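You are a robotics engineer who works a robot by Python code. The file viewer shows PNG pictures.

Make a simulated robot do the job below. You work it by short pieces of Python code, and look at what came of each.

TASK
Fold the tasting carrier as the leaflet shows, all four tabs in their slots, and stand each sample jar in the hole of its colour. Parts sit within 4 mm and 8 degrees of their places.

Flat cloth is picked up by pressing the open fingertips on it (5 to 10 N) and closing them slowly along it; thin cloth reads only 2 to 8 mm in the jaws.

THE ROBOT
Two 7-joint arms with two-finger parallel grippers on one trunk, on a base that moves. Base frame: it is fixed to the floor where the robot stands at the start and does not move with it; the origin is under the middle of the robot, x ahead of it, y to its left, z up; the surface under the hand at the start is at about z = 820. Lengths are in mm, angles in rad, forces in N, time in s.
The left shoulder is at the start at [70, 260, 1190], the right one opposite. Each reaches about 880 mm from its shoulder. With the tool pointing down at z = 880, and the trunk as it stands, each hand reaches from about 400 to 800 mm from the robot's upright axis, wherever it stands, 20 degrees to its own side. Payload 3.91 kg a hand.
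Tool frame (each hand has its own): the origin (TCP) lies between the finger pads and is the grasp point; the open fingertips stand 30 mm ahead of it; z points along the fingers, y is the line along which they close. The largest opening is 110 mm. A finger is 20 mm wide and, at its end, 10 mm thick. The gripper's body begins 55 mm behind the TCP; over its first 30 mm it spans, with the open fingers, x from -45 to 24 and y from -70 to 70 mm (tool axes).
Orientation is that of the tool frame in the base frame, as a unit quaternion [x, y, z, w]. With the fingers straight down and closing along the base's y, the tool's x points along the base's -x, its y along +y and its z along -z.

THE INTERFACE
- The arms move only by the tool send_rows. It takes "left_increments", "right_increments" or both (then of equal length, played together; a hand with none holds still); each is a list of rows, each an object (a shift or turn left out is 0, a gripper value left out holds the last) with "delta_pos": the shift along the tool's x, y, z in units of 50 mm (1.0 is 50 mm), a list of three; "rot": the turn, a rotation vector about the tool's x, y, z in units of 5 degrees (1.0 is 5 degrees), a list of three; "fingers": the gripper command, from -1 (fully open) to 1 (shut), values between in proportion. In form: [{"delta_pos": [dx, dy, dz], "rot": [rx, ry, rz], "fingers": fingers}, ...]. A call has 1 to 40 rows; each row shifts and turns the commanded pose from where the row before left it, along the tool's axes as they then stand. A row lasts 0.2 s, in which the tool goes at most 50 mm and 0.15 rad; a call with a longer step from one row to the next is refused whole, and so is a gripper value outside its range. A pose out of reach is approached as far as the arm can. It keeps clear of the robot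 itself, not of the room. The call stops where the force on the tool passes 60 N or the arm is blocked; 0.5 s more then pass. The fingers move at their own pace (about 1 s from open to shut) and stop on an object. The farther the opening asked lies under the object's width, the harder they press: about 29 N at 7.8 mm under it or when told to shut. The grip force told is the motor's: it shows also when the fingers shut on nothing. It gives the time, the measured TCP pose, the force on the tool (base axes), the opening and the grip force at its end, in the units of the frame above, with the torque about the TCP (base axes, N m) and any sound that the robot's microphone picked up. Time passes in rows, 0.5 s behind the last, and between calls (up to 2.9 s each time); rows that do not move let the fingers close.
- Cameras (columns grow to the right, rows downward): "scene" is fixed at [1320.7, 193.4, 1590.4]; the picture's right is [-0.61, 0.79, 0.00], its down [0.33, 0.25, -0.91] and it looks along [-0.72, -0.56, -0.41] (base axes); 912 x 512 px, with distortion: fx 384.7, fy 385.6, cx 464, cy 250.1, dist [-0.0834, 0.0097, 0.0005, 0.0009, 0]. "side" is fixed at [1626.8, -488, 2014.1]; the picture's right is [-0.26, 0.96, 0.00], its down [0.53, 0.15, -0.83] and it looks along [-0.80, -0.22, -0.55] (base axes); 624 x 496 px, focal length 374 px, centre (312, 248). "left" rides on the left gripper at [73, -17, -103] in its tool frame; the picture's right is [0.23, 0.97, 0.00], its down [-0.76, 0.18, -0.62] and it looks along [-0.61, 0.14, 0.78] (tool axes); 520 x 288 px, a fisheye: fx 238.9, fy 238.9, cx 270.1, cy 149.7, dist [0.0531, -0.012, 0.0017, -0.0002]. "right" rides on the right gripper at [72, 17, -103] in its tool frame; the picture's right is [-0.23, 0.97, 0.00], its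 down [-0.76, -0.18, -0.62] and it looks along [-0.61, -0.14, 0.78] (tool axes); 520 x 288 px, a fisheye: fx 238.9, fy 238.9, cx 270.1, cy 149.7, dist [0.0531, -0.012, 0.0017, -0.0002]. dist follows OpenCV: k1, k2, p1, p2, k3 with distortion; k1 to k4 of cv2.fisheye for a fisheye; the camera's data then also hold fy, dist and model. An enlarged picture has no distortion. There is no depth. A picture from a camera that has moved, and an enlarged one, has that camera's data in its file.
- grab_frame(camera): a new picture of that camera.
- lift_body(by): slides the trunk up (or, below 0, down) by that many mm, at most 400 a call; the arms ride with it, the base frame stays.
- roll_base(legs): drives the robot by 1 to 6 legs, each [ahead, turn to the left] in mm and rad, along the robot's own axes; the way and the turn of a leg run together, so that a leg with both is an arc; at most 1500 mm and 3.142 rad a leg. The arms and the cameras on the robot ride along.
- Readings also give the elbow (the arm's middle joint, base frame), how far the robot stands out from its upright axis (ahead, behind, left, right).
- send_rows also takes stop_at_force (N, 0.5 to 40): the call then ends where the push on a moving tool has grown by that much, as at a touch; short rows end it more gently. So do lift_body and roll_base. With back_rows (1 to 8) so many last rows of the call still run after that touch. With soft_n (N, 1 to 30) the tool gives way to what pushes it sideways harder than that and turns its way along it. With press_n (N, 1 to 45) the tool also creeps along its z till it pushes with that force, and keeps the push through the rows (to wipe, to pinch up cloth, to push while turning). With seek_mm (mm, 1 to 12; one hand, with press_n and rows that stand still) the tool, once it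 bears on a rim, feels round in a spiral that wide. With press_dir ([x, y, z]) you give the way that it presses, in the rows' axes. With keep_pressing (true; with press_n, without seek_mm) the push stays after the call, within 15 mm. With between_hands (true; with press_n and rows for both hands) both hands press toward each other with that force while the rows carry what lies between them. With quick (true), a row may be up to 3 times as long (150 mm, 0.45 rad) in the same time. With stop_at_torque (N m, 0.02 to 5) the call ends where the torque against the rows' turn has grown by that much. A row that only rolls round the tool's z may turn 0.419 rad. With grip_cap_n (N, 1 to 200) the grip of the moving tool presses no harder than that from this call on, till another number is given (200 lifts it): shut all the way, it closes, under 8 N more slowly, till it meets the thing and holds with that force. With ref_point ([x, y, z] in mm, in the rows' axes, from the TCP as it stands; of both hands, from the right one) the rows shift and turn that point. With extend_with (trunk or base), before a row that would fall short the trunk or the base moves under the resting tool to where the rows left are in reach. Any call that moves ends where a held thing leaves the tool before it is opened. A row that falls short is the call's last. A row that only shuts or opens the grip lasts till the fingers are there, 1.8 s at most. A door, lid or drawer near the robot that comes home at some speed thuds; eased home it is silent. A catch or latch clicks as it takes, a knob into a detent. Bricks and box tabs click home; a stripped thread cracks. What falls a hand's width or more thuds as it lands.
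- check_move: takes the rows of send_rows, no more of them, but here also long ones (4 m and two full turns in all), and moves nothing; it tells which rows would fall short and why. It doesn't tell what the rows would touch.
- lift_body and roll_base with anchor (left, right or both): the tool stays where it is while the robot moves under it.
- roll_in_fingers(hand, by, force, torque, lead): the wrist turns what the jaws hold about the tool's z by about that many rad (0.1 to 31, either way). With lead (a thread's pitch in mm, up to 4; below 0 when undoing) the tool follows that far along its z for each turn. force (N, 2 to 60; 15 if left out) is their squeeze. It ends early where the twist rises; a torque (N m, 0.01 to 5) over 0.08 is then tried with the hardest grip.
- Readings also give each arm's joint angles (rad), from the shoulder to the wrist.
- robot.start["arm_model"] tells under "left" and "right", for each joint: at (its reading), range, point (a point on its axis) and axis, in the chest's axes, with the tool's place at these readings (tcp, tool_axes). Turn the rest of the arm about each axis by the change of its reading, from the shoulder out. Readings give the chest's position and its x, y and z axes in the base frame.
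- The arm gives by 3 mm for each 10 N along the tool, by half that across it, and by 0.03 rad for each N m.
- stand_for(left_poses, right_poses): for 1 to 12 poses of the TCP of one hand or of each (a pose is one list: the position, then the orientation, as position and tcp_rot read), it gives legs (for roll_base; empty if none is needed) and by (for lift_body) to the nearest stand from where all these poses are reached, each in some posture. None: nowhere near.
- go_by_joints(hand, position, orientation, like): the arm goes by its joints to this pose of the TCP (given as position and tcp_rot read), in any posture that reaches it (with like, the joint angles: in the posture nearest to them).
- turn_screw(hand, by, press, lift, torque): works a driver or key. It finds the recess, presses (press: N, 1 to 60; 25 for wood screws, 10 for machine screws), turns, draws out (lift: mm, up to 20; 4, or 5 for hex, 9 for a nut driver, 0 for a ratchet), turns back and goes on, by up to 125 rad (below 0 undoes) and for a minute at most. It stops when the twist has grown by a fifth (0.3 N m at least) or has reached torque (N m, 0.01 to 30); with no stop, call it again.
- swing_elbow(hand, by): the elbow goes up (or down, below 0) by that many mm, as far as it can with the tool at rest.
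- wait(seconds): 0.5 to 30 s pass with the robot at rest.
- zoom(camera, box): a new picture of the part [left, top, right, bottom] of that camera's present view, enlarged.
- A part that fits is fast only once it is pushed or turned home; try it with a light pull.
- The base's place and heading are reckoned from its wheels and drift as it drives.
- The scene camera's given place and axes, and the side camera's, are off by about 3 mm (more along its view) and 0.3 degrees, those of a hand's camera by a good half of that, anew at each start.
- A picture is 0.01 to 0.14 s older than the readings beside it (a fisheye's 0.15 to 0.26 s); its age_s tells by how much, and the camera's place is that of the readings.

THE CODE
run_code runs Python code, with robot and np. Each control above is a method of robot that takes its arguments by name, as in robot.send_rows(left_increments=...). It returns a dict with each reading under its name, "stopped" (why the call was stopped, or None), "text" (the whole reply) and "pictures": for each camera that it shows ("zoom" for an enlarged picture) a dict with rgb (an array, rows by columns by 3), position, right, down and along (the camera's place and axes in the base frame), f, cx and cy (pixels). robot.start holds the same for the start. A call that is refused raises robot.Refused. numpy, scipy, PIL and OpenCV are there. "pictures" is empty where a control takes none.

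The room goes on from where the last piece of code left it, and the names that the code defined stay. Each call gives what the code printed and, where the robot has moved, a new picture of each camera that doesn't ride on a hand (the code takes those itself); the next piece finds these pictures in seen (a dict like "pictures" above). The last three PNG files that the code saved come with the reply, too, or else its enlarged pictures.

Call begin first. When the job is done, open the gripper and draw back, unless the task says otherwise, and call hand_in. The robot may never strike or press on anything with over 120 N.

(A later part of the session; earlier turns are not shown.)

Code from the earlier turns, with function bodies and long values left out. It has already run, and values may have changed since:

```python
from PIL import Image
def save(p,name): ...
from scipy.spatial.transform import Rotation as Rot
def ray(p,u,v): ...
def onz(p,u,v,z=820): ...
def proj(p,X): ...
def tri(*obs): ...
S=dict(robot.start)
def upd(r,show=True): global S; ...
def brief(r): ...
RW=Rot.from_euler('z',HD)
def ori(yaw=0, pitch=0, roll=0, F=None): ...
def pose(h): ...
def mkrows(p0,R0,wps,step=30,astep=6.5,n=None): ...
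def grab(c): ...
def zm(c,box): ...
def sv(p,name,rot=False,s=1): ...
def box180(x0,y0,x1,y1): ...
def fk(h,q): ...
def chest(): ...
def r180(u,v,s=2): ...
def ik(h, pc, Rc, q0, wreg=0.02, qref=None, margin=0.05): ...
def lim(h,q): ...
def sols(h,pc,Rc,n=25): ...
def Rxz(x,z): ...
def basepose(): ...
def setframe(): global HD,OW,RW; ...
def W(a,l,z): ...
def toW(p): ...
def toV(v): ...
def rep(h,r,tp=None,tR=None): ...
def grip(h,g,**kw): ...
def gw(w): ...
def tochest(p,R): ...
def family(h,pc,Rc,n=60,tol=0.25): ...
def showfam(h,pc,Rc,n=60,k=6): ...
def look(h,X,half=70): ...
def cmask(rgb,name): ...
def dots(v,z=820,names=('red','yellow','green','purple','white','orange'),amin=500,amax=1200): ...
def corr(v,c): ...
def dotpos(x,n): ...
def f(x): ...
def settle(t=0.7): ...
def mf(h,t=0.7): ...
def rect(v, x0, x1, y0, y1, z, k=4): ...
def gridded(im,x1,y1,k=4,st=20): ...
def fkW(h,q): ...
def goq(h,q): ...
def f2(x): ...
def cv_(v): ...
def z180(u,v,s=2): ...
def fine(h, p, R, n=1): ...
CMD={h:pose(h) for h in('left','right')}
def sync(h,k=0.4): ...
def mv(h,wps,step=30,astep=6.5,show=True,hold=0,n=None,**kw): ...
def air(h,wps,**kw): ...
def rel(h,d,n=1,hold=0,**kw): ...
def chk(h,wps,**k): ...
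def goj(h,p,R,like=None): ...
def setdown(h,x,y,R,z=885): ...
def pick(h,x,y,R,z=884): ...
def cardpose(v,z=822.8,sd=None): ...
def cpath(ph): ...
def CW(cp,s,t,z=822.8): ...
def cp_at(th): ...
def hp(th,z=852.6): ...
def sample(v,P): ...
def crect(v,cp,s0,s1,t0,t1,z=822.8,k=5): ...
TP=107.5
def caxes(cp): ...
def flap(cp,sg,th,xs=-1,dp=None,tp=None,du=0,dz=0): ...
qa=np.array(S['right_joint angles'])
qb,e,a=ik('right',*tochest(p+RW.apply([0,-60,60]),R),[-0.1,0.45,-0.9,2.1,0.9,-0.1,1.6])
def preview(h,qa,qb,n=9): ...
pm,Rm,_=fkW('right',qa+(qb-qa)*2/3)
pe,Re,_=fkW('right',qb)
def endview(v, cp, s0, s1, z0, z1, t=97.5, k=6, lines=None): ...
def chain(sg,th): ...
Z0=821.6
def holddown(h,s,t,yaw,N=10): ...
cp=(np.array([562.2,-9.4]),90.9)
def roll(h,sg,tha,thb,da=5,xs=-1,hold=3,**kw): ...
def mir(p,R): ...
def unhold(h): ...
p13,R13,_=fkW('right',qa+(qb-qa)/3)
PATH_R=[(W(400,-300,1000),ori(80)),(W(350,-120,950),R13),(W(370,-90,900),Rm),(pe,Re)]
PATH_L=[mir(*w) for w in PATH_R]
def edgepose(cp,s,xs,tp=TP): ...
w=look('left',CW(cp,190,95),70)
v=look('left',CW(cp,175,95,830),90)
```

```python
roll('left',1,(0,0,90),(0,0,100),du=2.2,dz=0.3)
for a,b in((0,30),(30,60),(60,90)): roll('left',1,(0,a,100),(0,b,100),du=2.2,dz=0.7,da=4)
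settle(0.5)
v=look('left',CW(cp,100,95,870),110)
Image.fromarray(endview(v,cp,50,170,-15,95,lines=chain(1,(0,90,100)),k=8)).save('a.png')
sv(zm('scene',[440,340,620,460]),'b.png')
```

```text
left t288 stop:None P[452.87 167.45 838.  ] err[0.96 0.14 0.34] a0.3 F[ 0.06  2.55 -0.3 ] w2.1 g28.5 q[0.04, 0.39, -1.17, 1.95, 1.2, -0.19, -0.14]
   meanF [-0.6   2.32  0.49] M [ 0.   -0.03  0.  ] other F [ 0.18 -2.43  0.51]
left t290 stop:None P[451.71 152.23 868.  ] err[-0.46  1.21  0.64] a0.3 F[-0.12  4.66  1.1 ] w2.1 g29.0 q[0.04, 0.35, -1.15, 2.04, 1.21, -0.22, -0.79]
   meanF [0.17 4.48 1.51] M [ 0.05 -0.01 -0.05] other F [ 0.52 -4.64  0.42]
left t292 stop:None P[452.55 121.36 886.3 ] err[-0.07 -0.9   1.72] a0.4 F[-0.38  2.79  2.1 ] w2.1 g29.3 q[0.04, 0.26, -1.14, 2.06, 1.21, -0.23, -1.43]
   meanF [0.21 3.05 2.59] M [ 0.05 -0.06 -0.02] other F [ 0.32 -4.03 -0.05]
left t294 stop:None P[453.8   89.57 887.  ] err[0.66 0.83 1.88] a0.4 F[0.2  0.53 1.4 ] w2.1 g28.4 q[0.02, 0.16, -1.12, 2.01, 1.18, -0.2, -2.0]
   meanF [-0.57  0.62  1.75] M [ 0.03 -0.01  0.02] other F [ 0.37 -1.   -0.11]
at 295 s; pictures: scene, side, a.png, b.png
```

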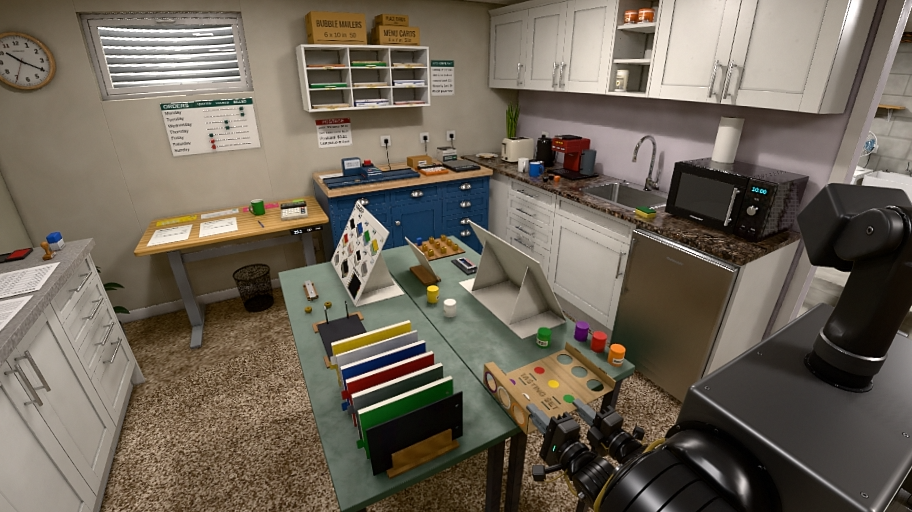

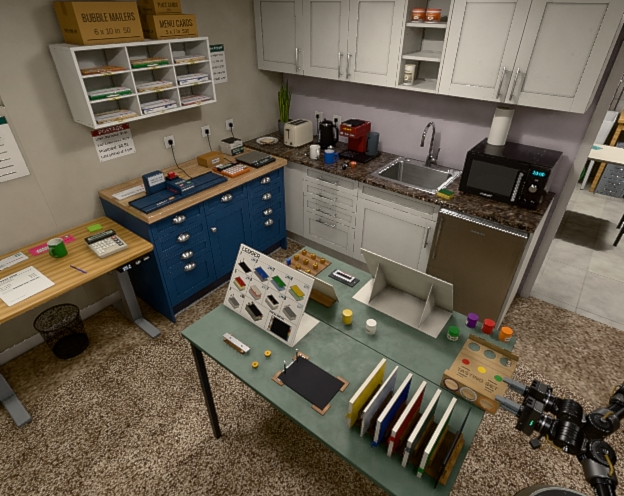

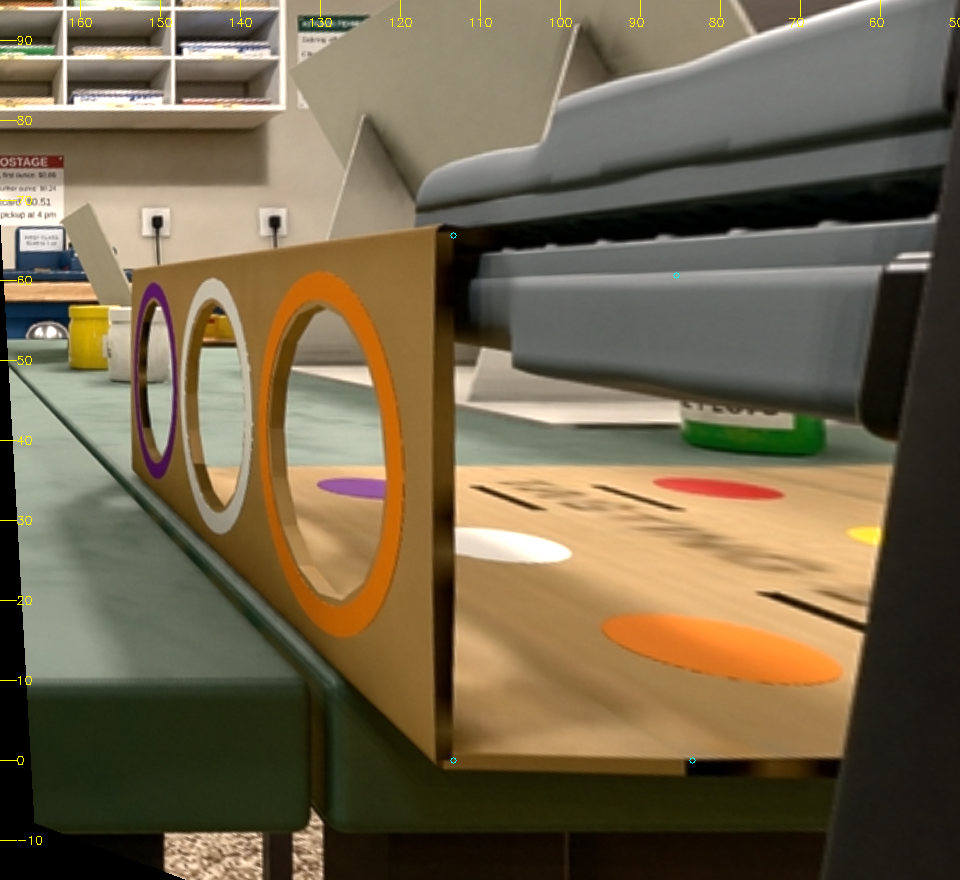

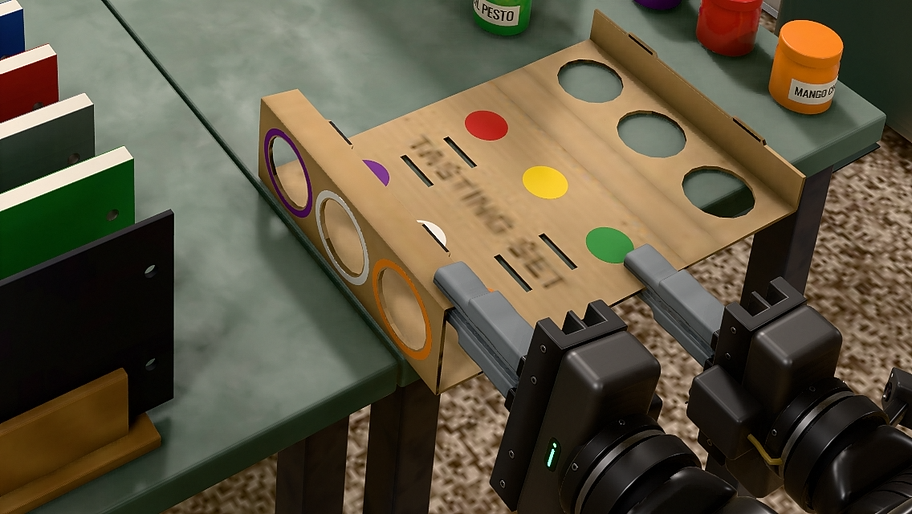

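```python
roll('left',1,(0,90,100),(0,101,100),du=1.5,dz=1,da=4)
roll('left',1,(0,101,100),(0,91,91),du=1.5,dz=1,da=4)
grip('left',gw(26))
air('left',[flap(cp,1,(0,91,91),tp=TP+50,du=1.5,dz=1)],step=8); settle(0.7)
v=look('left',CW(cp,100,95,860),80)
Image.fromarray(endview(v,cp,50,170,-15,95,lines=chain(1,(0,90,90)),k=8)).save('a.png')
```

```text
left t296 stop:None P[453.48  76.16 882.1 ] err[ 0.14 -0.19  0.84] a0.5 F[0.29 0.57 1.7 ] w2.1 g29.0 q[0.03, 0.13, -1.14, 1.97, 1.19, -0.19, -2.18]
   meanF [-0.05  0.35  1.66] M [ 0.   -0.01  0.02] other F [ 0.2  -0.76  0.18]
left t298 stop:None P[452.8   88.14 888.3 ] err[-0.37  1.47  0.67] a0.5 F[-0.22  0.01  0.9 ] w2.1 g29.1 q[0.02, 0.15, -1.12, 2.02, 1.17, -0.21, -1.87]
   meanF [-0.52  0.57  0.66] M [-0.01  0.03  0.04] other F [ 0.67 -0.52  0.11]
left t299 stop:None P[452.85  88.05 888.1 ] F[-0.98 -0.   -0.8 ] w25.9 g0.0 q[0.02, 0.15, -1.12, 2.02, 1.17, -0.21, -1.87]
left t301 stop:None P[404.14  86.64 889.4 ] err[0.95 0.76 1.77] a0.5 F[-0.21  0.23  0.9 ] w25.9 g0.1 q[-0.09, 0.16, -1.17, 2.11, 1.2, -0.11, -1.95]
at 301 s; pictures: scene, side, a.png
```

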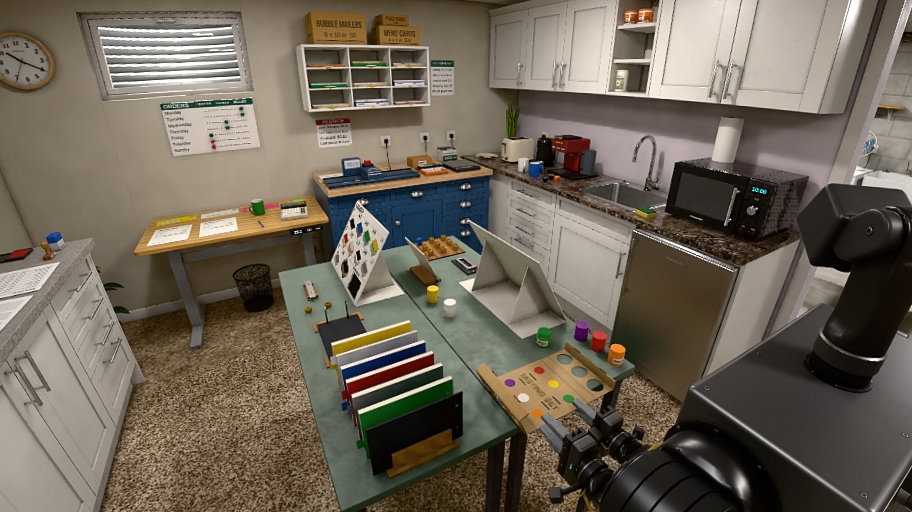

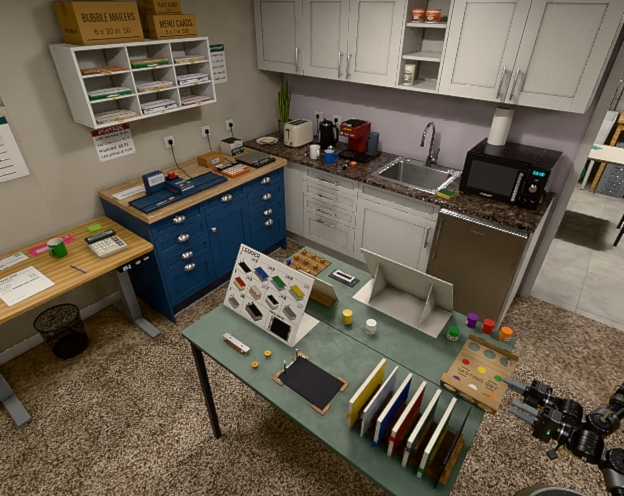

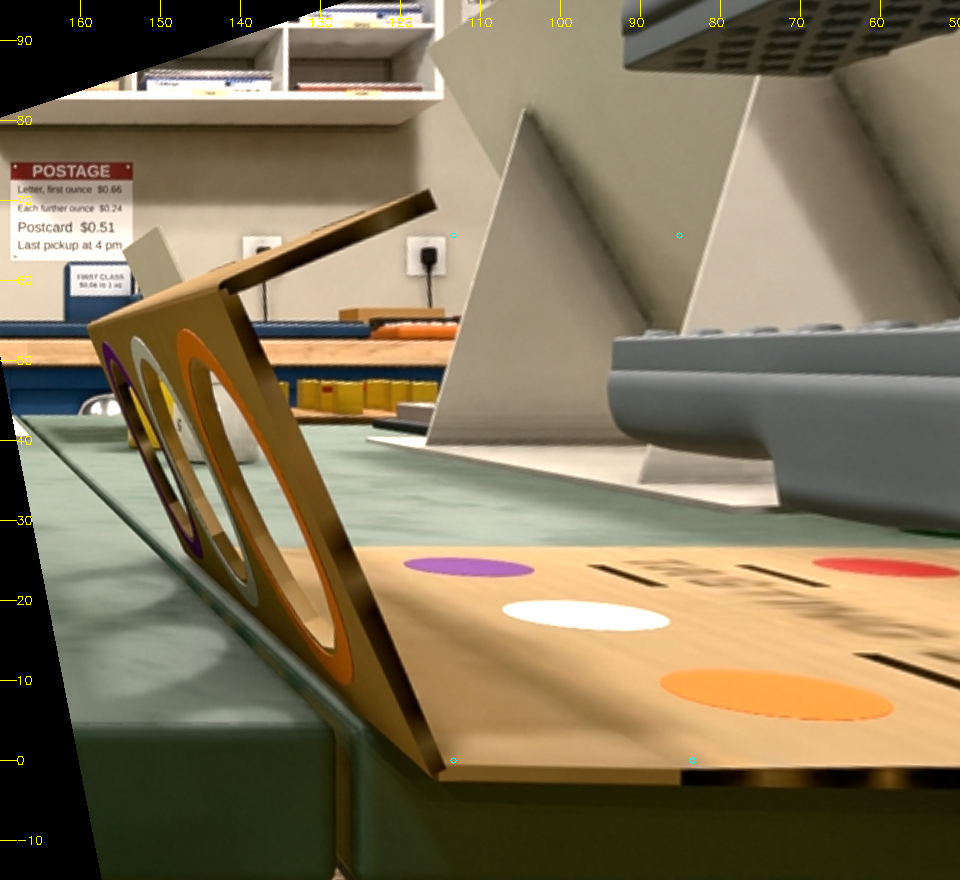

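```python
grip('right',gw(30)); air('right',[edgepose(cp,-55,-1,TP+50)],step=10,show=False)
air('right',[(edgepose(cp,-130,-1,TP+55)[0],Rot.from_rotvec(-caxes(cp)[1]*np.radians(45))*CMD['right'][1]),flap(cp,-1,(0,0,88.5),tp=TP+55)],step=20)
def spin(h,deg,p=None,n=None):
    p0,R0=CMD[h]; p=p0 if p is None else p; k=max(1,int(np.ceil(abs(deg)/40)))
    return air(h,[(p0+(p-p0)*(i+1)/k,R0*Rot.from_euler('z',deg*(i+1)/k,degrees=True)) for i in range(k)],astep=8)
air('left',[(W(390,200,890),CMD['left'][1])],show=False)
spin('left',-182,PATH_L[3][0])
air('left',[PATH_L[3]]); print(chk('left',PATH_L[2::-1],step=40,astep=8)['text'])
```

```text
right t302 stop:None P[454.28 -65.04 821.2 ] F[-0.63 -0.06 -0.4 ] w30.0 g0.1 q[0.03, 0.14, -1.16, 1.76, 1.15, -0.11, -1.6]
right t307 stop:None P[ 402.71 -191.21  835.5 ] err[ 0.17  0.14 -2.09] a0.3 F[-0.02  0.54 -1.  ] w30.0 g0.2 q[-0.17, 0.46, -1.02, 2.07, 1.06, -0.08, 0.05]
left t314 stop:None P[387.03 266.01 880.7 ] err[-0.77 -0.09 -0.41] a0.1 F[ 0.31 -0.19  0.2 ] w25.9 g0.1 q[-0.19, 0.67, -1.05, 2.28, 1.18, -0.13, 1.6]
left t315 stop:None P[387.6  265.72 880.8 ] err[-0.2  -0.38 -0.31] a0.2 F[0.18 0.08 0.  ] w25.9 g0.0 q[-0.19, 0.7, -1.05, 2.28, 1.16, -0.14, 1.63]
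every row is in reach
at 315 s; pictures: scene, side
```

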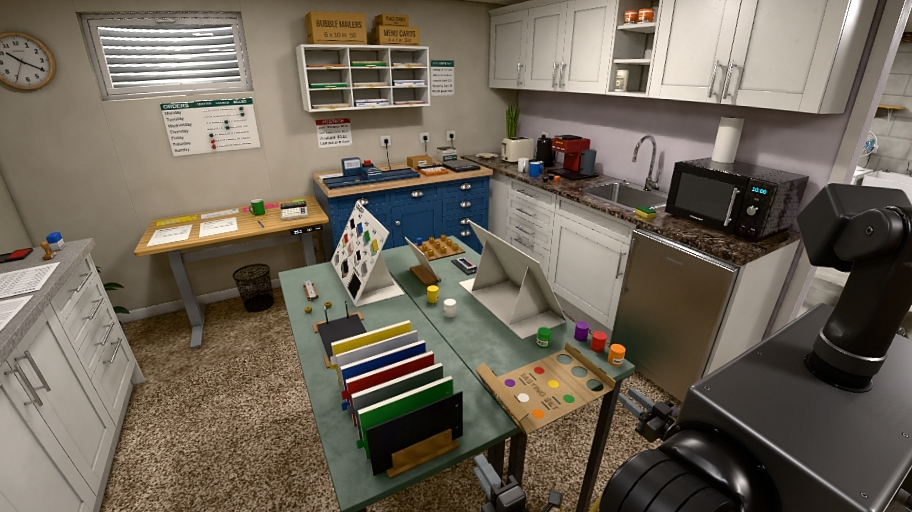

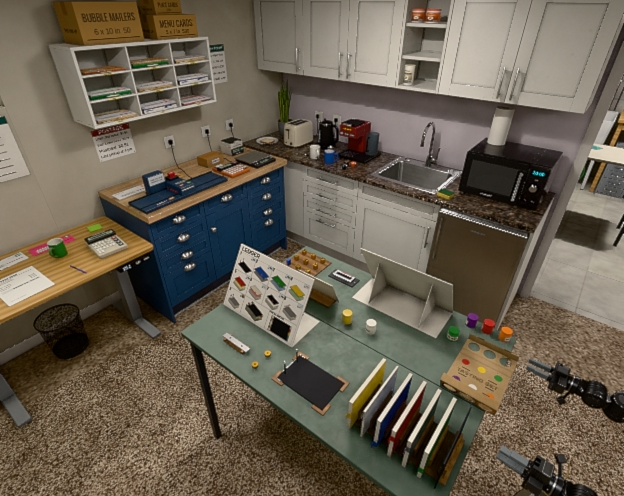

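```python
air('left',PATH_L[2::-1],step=30,astep=6)
air('left',[(W(420,180,1010),ori(275),-1),(W(520,60,1000),ori(272)),(W(560,10,960),ori(270))]); settle(0.5)
vl=look('left',W(562,-10,822),100); cpl=cardpose(vl)
holddown('left',35,-8,270.9); settle(0.5)
vl2=look('left',CW(cp,35,0),110); cardpose(vl2)
v=look('right',CW(cp,-175,95,830),70)
Image.fromarray(endview(v,cp,-230,-100,-25,50,lines=chain(-1,(0,0,90)),k=8)).save('a.png')
```

```text
left t323 stop:None P[ 399.9   301.52 1000.2 ] err[-0.1   1.52  0.2 ] a0.3 F[-0.16 -0.62  0.2 ] w25.9 g0.0 q[1.98, 0.84, -1.89, 2.35, -1.37, 0.18, 1.66]
left t326 stop:None P[558.99   9.81 959.4 ] err[-1.01 -0.19 -0.6 ] a0.3 F[ 0.33 -0.73  0.5 ] w109.6 g0.0 q[1.85, -0.08, -2.04, 1.32, -1.16, 0.38, 1.42]
card [561.72  -6.95] heading 90.61 ['red', 'yellow', 'green', 'purple', 'white', 'orange'] scale 1.000
left t331 stop:None P[567.97  25.69 852.9 ] F[-1.15  1.35 10.7 ] w109.4 g0.0 q[1.64, -0.08, -2.12, 1.21, -1.06, 0.26, 1.34]
few dots []
at 331 s; pictures: scene, side, a.png
```

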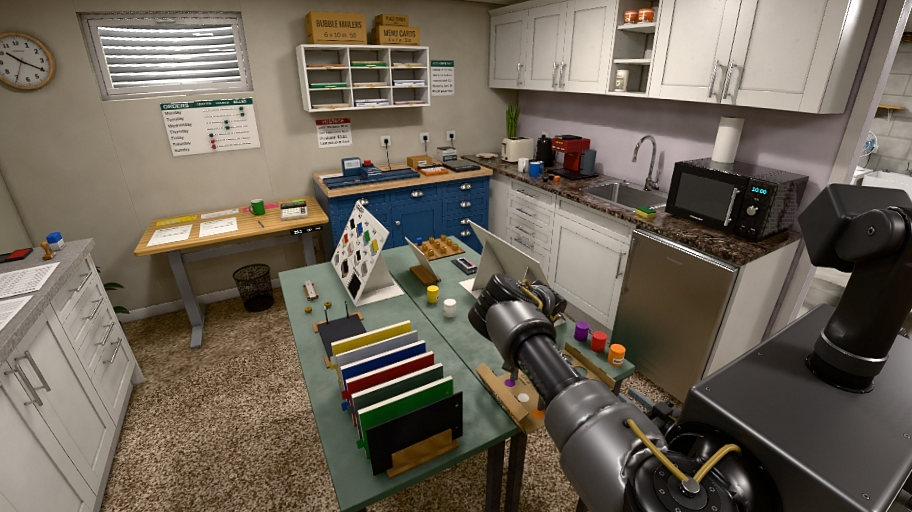

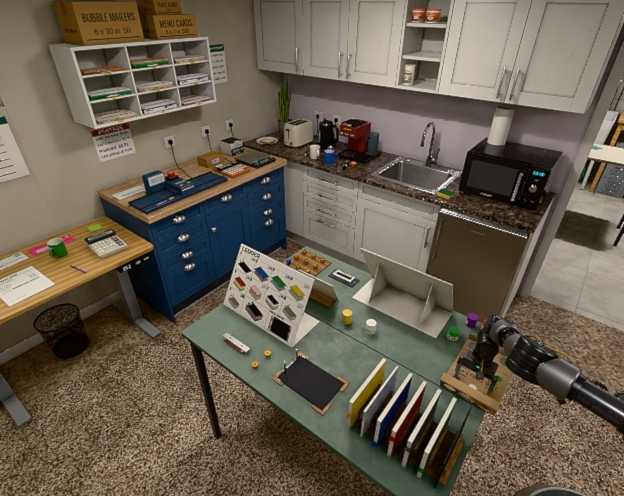

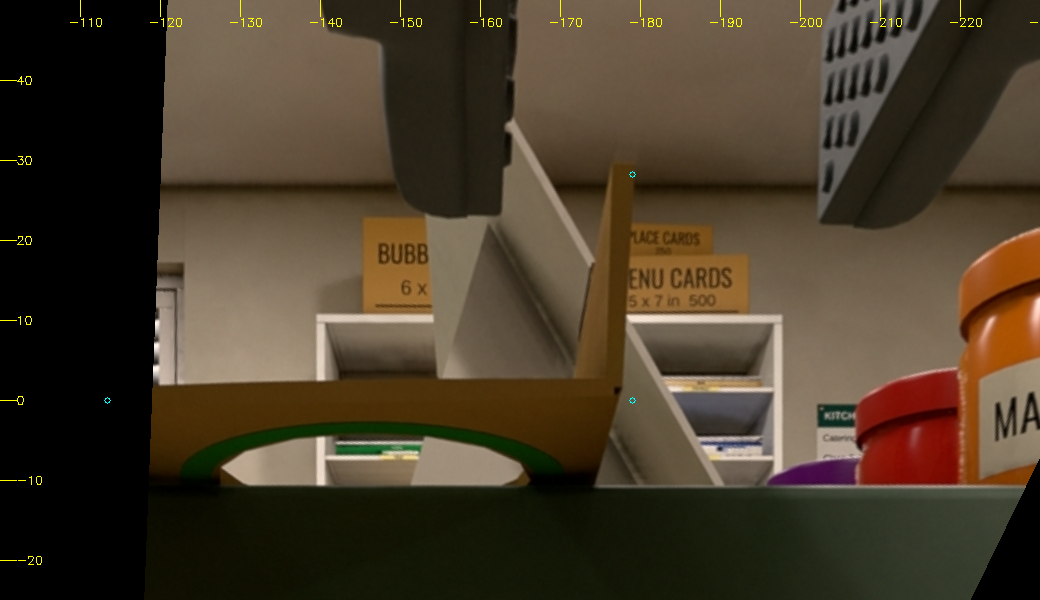

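```python
cp=(np.array([562.0,-6.7]),90.6)
air('right',[flap(cp,-1,(0,0,88.5),tp=TP+15,dz=0.5)],step=10,show=False); air('right',[flap(cp,-1,(0,0,88.5),dz=0.5)],step=4)
grip('right',1); print(mf('right'))
roll('right',-1,(0,0,88.5),(0,15,100),dz=1,da=4)
for a,b in((15,45),(45,75),(75,100)): roll('right',-1,(0,a,100),(0,b,100),dz=1,da=4)
settle(0.5)
v=look('right',CW(cp,-100,95,870),110)
Image.fromarray(endview(v,cp,-160,-40,-15,95,lines=chain(-1,(0,100,100)),k=8)).save('a.png')
```

```text
right t334 stop:None P[ 456.55 -187.82  838.2 ] err[ 0.17 -0.59  0.11] a0.2 F[-0.15 -0.4   0.4 ] w30.0 g0.0 q[-0.06, 0.41, -0.98, 1.98, 1.01, -0.16, 0.09]
right t336 stop:None P[ 454.22 -189.2   838.  ] F[-0.05 -4.52  0.7 ] w1.9 g28.1 q[-0.06, 0.42, -0.98, 1.98, 1.01, -0.16, 0.09]
[-0.97 -3.98  0.05]
right t339 stop:None P[ 454.93 -178.35  854.7 ] err[-1.36 -0.53  0.62] a0.4 F[ 0.14 -4.21 -0.1 ] w1.9 g27.9 q[-0.03, 0.4, -1.02, 2.03, 1.06, -0.2, -0.44]
   meanF [ 0.22 -4.27  0.58] M [-0.06 -0.02 -0.02] other F [-1.12  2.7  10.73]
right t341 stop:None P[ 454.91 -156.87  880.6 ] err[-1.13 -2.37  2.44] a0.1 F[-0.1  -5.64  2.8 ] w1.9 g28.3 q[0.0, 0.35, -1.06, 2.1, 1.11, -0.25, -1.08]
   meanF [-0.31 -5.09  2.75] M [-0.07 -0.1  -0.1 ] other F [-0.16  2.54 10.82]
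right t343 stop:None P[ 455.03 -123.26  889.  ] err[-0.67 -1.    1.64] a0.3 F[-0.23 -1.2   2.3 ] w1.9 g28.0 q[0.03, 0.27, -1.11, 2.08, 1.16, -0.25, -1.68]
   meanF [ 0.52 -1.48  2.32] M [-0.02 -0.04  0.  ] other F [-1.2   2.28 10.45]
right t346 stop:None P[454.57 -95.18 883.3 ] err[-0.85 -0.38  1.57] a0.2 F[ 0.12 -0.27  2.1 ] w1.9 g27.9 q[0.06, 0.21, -1.16, 2.02, 1.2, -0.23, -2.12]
   meanF [ 0.65 -0.44  1.05] M [-0.02 -0.04 -0.12] other F [-0.5   1.7  10.42]
at 347 s; pictures: scene, side, a.png
```

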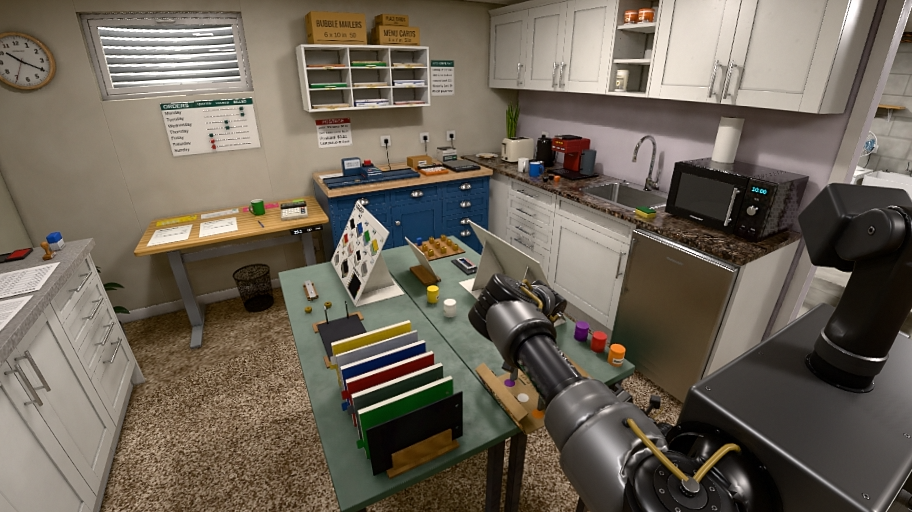

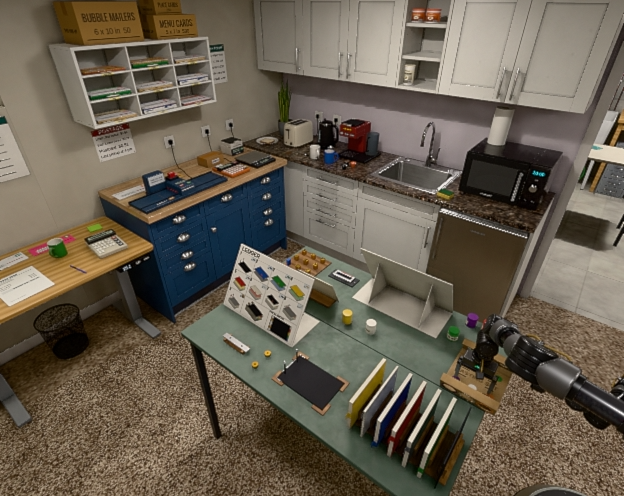

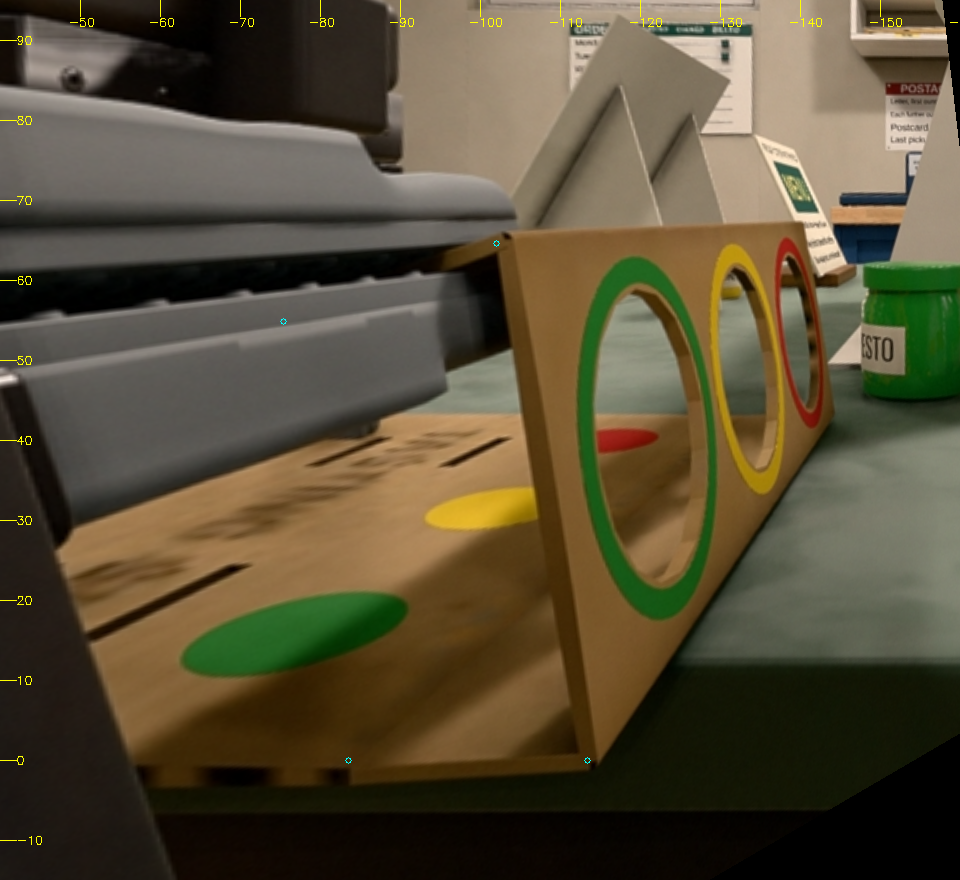

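```python
roll('right',-1,(0,100,100),(0,120,100),dz=1.3,du=0.7,da=4)
roll('right',-1,(0,120,100),(0,90,90),dz=1.3,du=0.7,da=4)
grip('right',gw(26))
air('right',[flap(cp,-1,(0,90,90),tp=TP+50,dz=1.3,du=0.7)],step=8); settle(0.7)
v=look('right',CW(cp,-100,95,860),80)
Image.fromarray(endview(v,cp,-170,-50,-15,95,lines=chain(-1,(0,90,90)),k=8)).save('a.png')
```

```text
right t348 stop:None P[454.9  -76.17 870.6 ] err[-0.33  0.7   1.17] a0.2 F[-1.85 -0.28  0.7 ] w1.9 g28.8 q[0.07, 0.17, -1.19, 1.94, 1.21, -0.2, -2.45]
   meanF [-1.62 -0.04  1.66] M [ 0.01 -0.03 -0.02] other F [ 0.33  1.89 10.27]
right t351 stop:None P[ 455.27 -105.5   888.6 ] err[-0.27  0.42  0.1 ] a0.3 F[ 1.45 -0.78 -0.3 ] w1.9 g28.2 q[0.03, 0.22, -1.12, 2.06, 1.16, -0.24, -1.79]
   meanF [ 1.   -0.43 -0.03] M [-0.01 -0.03  0.  ] other F [-0.39  2.2   9.65]
right t352 stop:None P[ 454.09 -105.81  889.7 ] F[0.82 0.37 0.4 ] w26.2 g0.0 q[0.03, 0.22, -1.12, 2.06, 1.16, -0.24, -1.79]
right t354 stop:None P[ 406.11 -105.91  889.7 ] err[0.57 0.54 1.2 ] a0.3 F[-0.39 -0.83  0.2 ] w26.2 g0.0 q[-0.07, 0.24, -1.18, 2.15, 1.21, -0.15, -1.87]
at 355 s; pictures: scene, side, a.png
```

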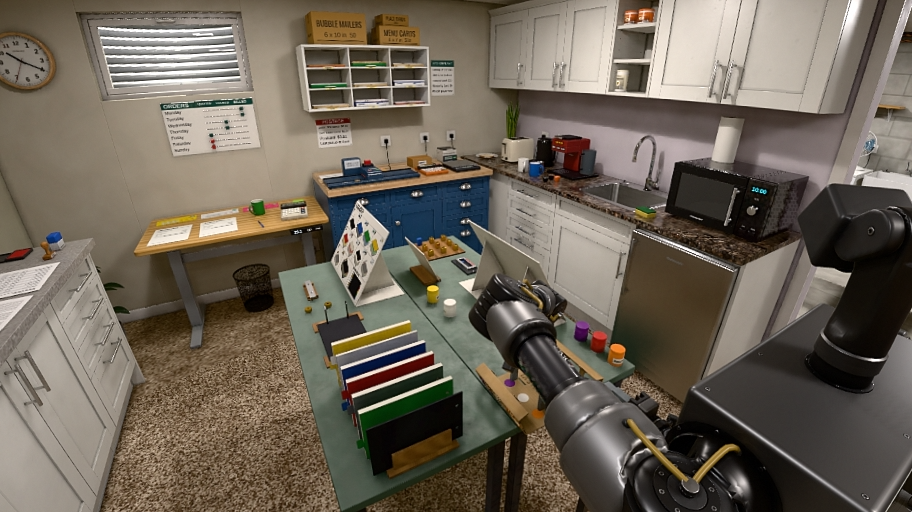

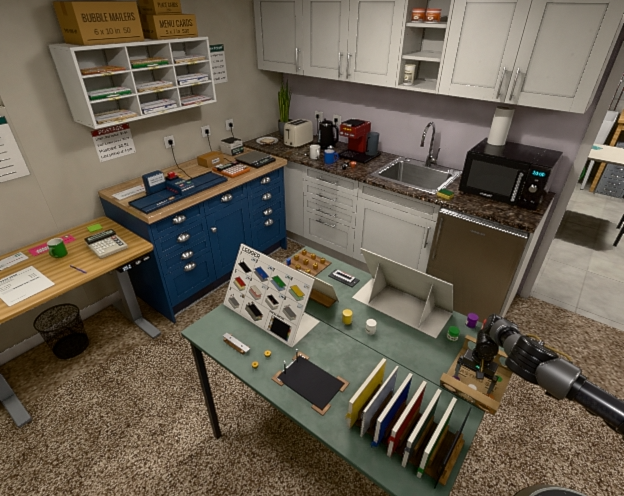

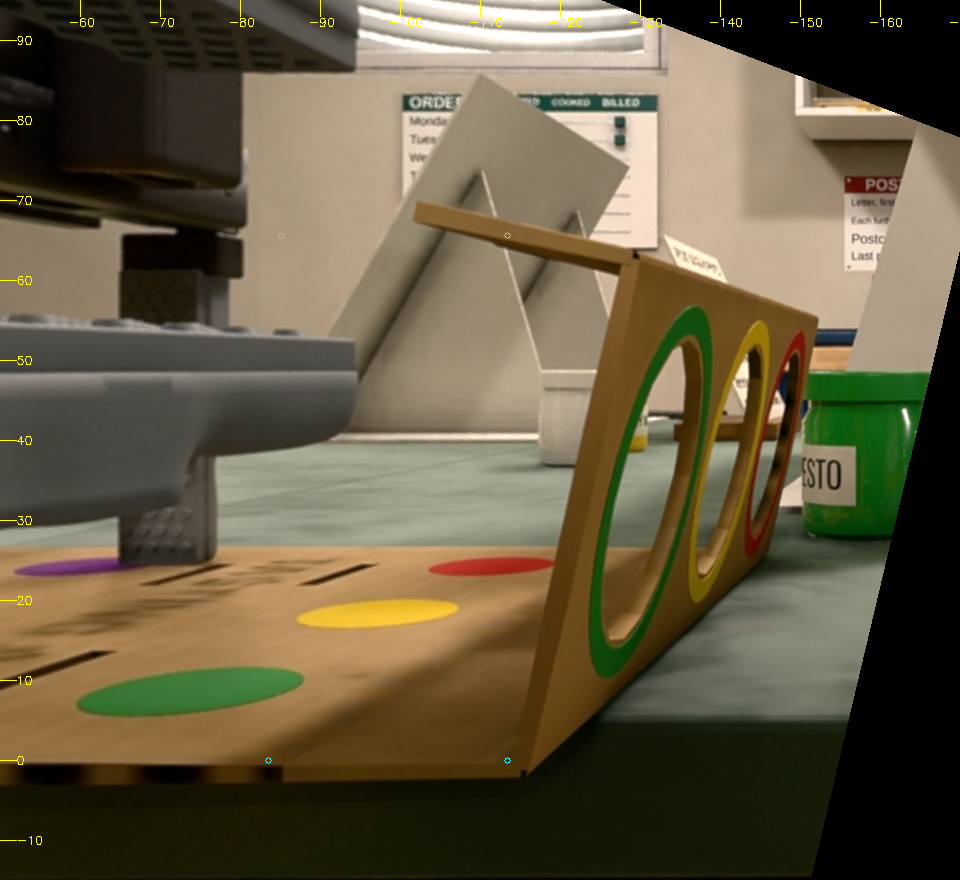

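```python
th0=(0,77.7,89.3)
tgt=flap(cp,-1,th0,xs=1,tp=TP+50,du=1)
spin('right',180,tgt[0]); air('right',[tgt]); settle(0.7)
v=look('right',CW(cp,-100,95,860),80)
Image.fromarray(endview(v,cp,-170,-50,-15,95,lines=chain(-1,th0),k=8)).save('a.png')
```

```text
right t360 stop:None P[ 405.4  -120.92  889.2 ] err[-0.29  0.21 -0.09] a0.2 F[-0.57  0.29  0.3 ] w26.2 g0.1 q[-0.14, 0.24, -1.06, 2.18, 1.08, -0.15, 1.28]
right t362 stop:None P[ 405.49 -120.88  889.4 ] err[-0.2   0.25  0.11] a0.3 F[-0.22  0.01  0.6 ] w26.2 g0.0 q[-0.14, 0.24, -1.06, 2.18, 1.09, -0.15, 1.51]
at 362 s; pictures: scene, side, a.png
```

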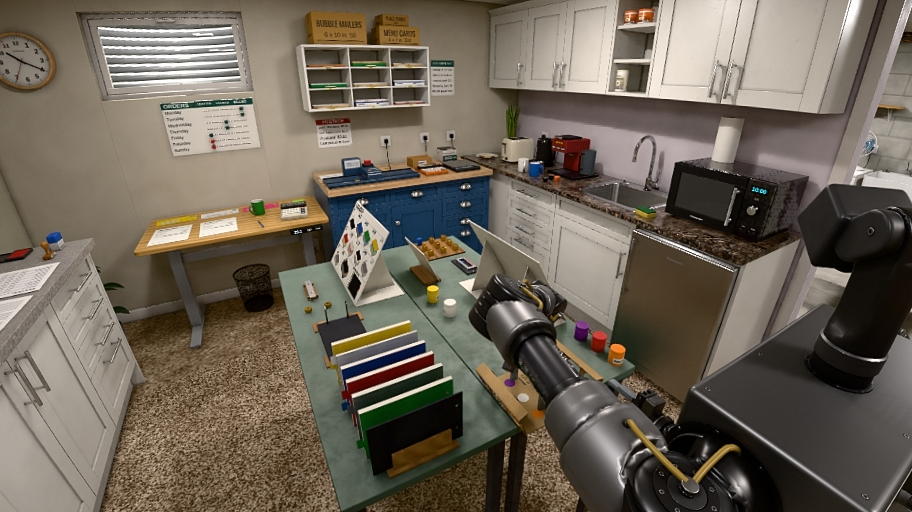

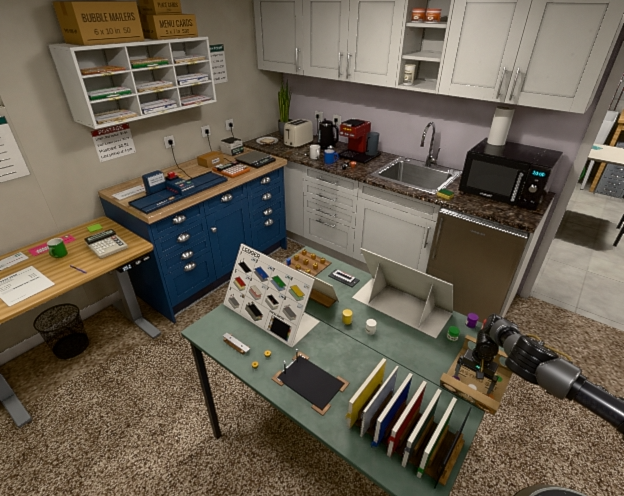

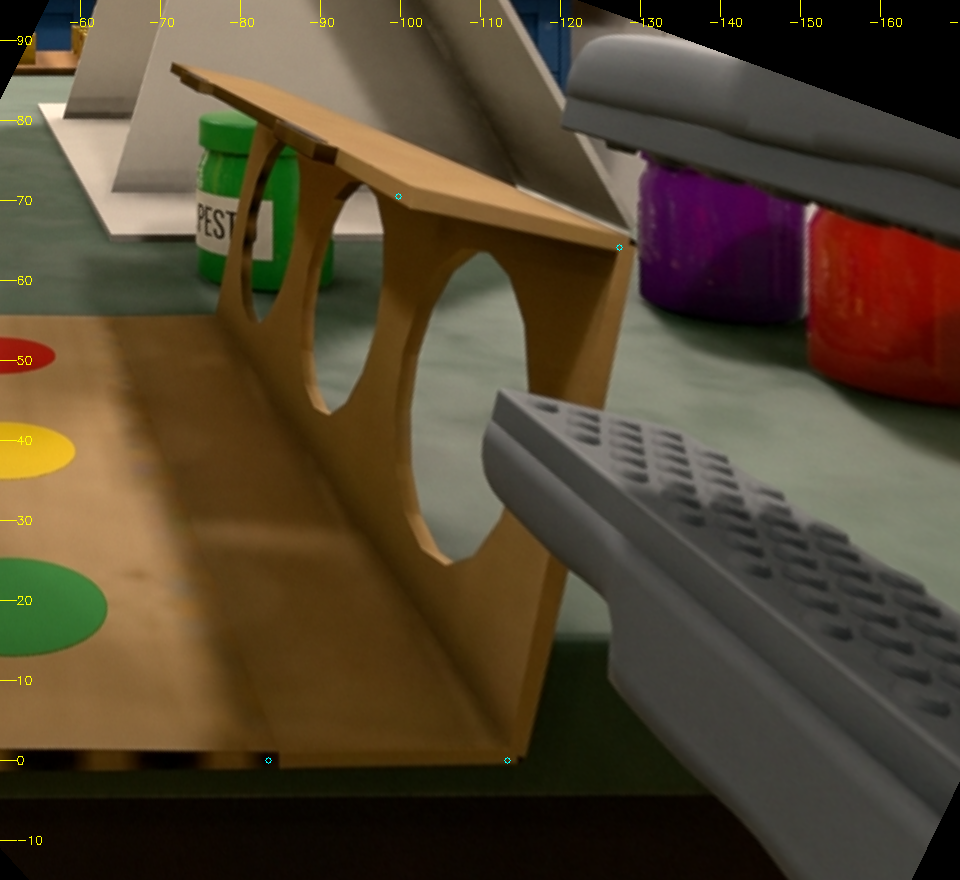

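```python
cp=(np.array([562.0,-8.1]),90.6); Z0=821.4
air('right',[flap(cp,-1,th0,xs=1,tp=TP+15)],step=10,show=False); air('right',[flap(cp,-1,th0,xs=1)],step=4)
grip('right',1); print(mf('right'))
roll('right',-1,th0,(20,90,90),xs=1,da=4)
for a,b in((20,50),(50,80)): roll('right',-1,(a,90,90),(b,90,90),xs=1,da=4)
settle(0.5)
v=look('right',CW(cp,-40,95,835),110)
Image.fromarray(endview(v,cp,-100,20,-15,60,lines=chain(-1,(80,90,90))+[(-18.3,0)],k=8)).save('a.png')
sv(zm('side',[440,350,520,410]),'b.png',False,1.5)
```

```text
right t365 stop:None P[ 455.33 -120.5   889.7 ] err[-0.35  0.51  0.61] a0.6 F[ 0.25 -0.55 -0.6 ] w26.2 g0.1 q[-0.04, 0.22, -1.0, 2.09, 1.04, -0.23, 1.57]
right t366 stop:None P[ 455.07 -121.16  887.8 ] F[-0.12 -0.71 -0.1 ] w2.0 g23.9 q[-0.04, 0.22, -1.0, 2.09, 1.04, -0.24, 1.57]
[-0.04  0.09  0.43]
right t369 stop:None P[454.8  -85.21 887.7 ] err[-0.48 -1.86 -0.1 ] a0.1 F[-1.8  -2.34  0.  ] w2.0 g24.8 q[-0.01, 0.14, -1.06, 2.02, 1.09, -0.21, 0.96]
   meanF [-2.01 -0.9   0.14] M [0.07 0.03 0.01] other F [0.97 0.3  9.92]
right t372 stop:None P[454.27 -51.12 873.8 ] err[-0.68  0.28 -0.41] a0.2 F[-1.87 -1.94 -0.4 ] w2.0 g24.3 q[0.03, 0.08, -1.13, 1.91, 1.15, -0.17, 0.47]
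   meanF [-1.18 -1.9  -0.38] M [ 0.05  0.1  -0.01] other F [ 0.75  0.41 10.28]
right t374 stop:None P[454.48 -30.63 847.6 ] err[-0.25 -0.1   1.12] a0.3 F[ 1.56 -0.06  0.5 ] w2.0 g23.9 q[0.05, 0.05, -1.19, 1.77, 1.2, -0.13, 0.04]
   meanF [ 1.11 -1.63  0.33] M [0.04 0.09 0.04] other F [-0.04  0.9  10.78]
at 374 s; pictures: scene, side, a.png, b.png
```

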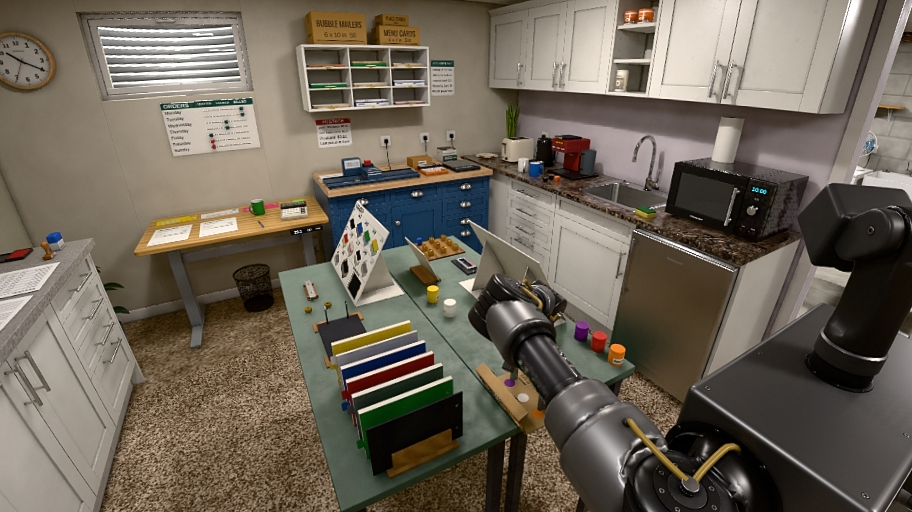

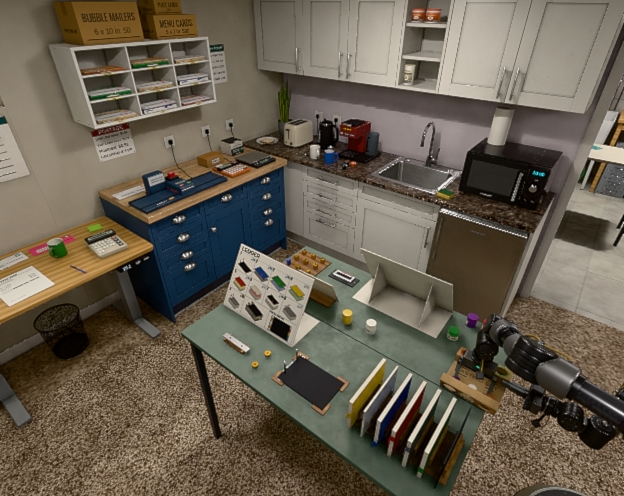

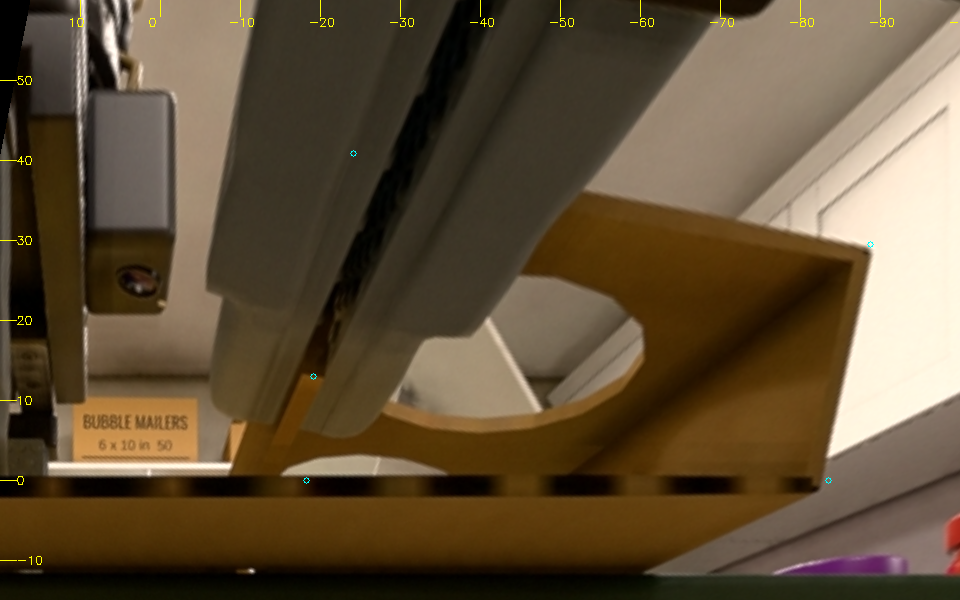

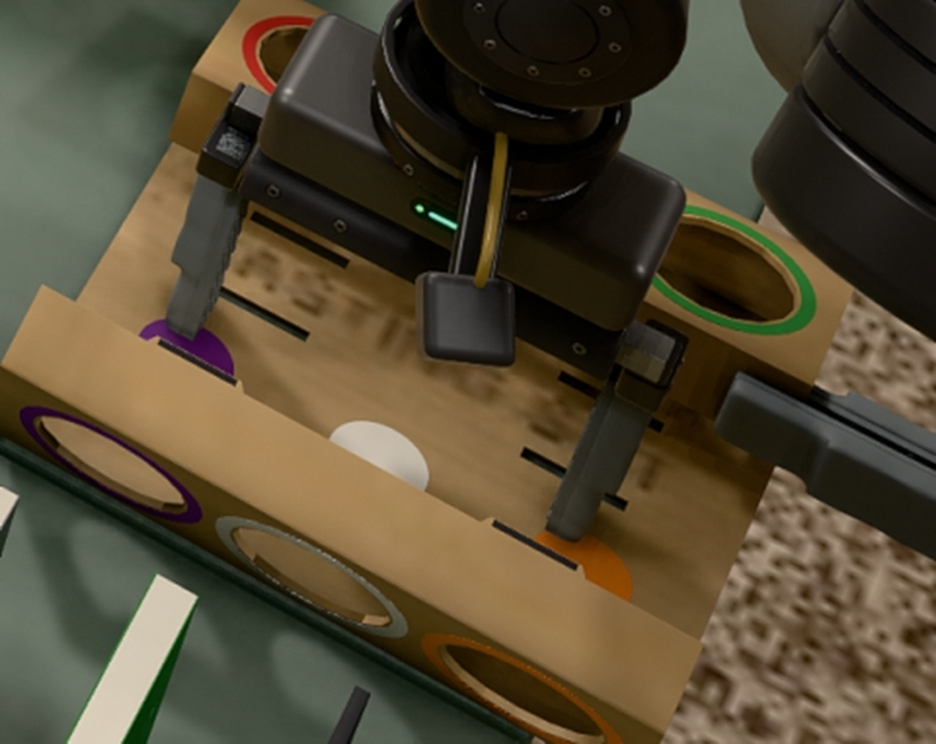

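```python
roll('right',-1,(80,90,90),(85.5,90,90),xs=1,da=2,du=-1.3)
settle(0.5)
v=look('right',CW(cp,-48,95,828),75)
Image.fromarray(endview(v,cp,-95,-5,-10,40,lines=chain(-1,(85.5,90,90))+[(-18.3,0)],k=11)).save('a.png')
sv(look('left',CW(cp,-15,0),90),'b.png',True,2)
```

```text
right t376 stop:None P[453.63 -27.29 840.6 ] err[-1.06 -0.17  0.2 ] a0.2 F[-0.43 -2.94  0.2 ] w2.0 g23.9 q[0.06, 0.04, -1.2, 1.74, 1.2, -0.12, -0.03]
   meanF [ 0.46 -2.03  0.09] M [ 0.06 -0.09  0.  ] other F [ 0.76  0.4  10.56]
at 376 s; pictures: scene, side, a.png, b.png
```

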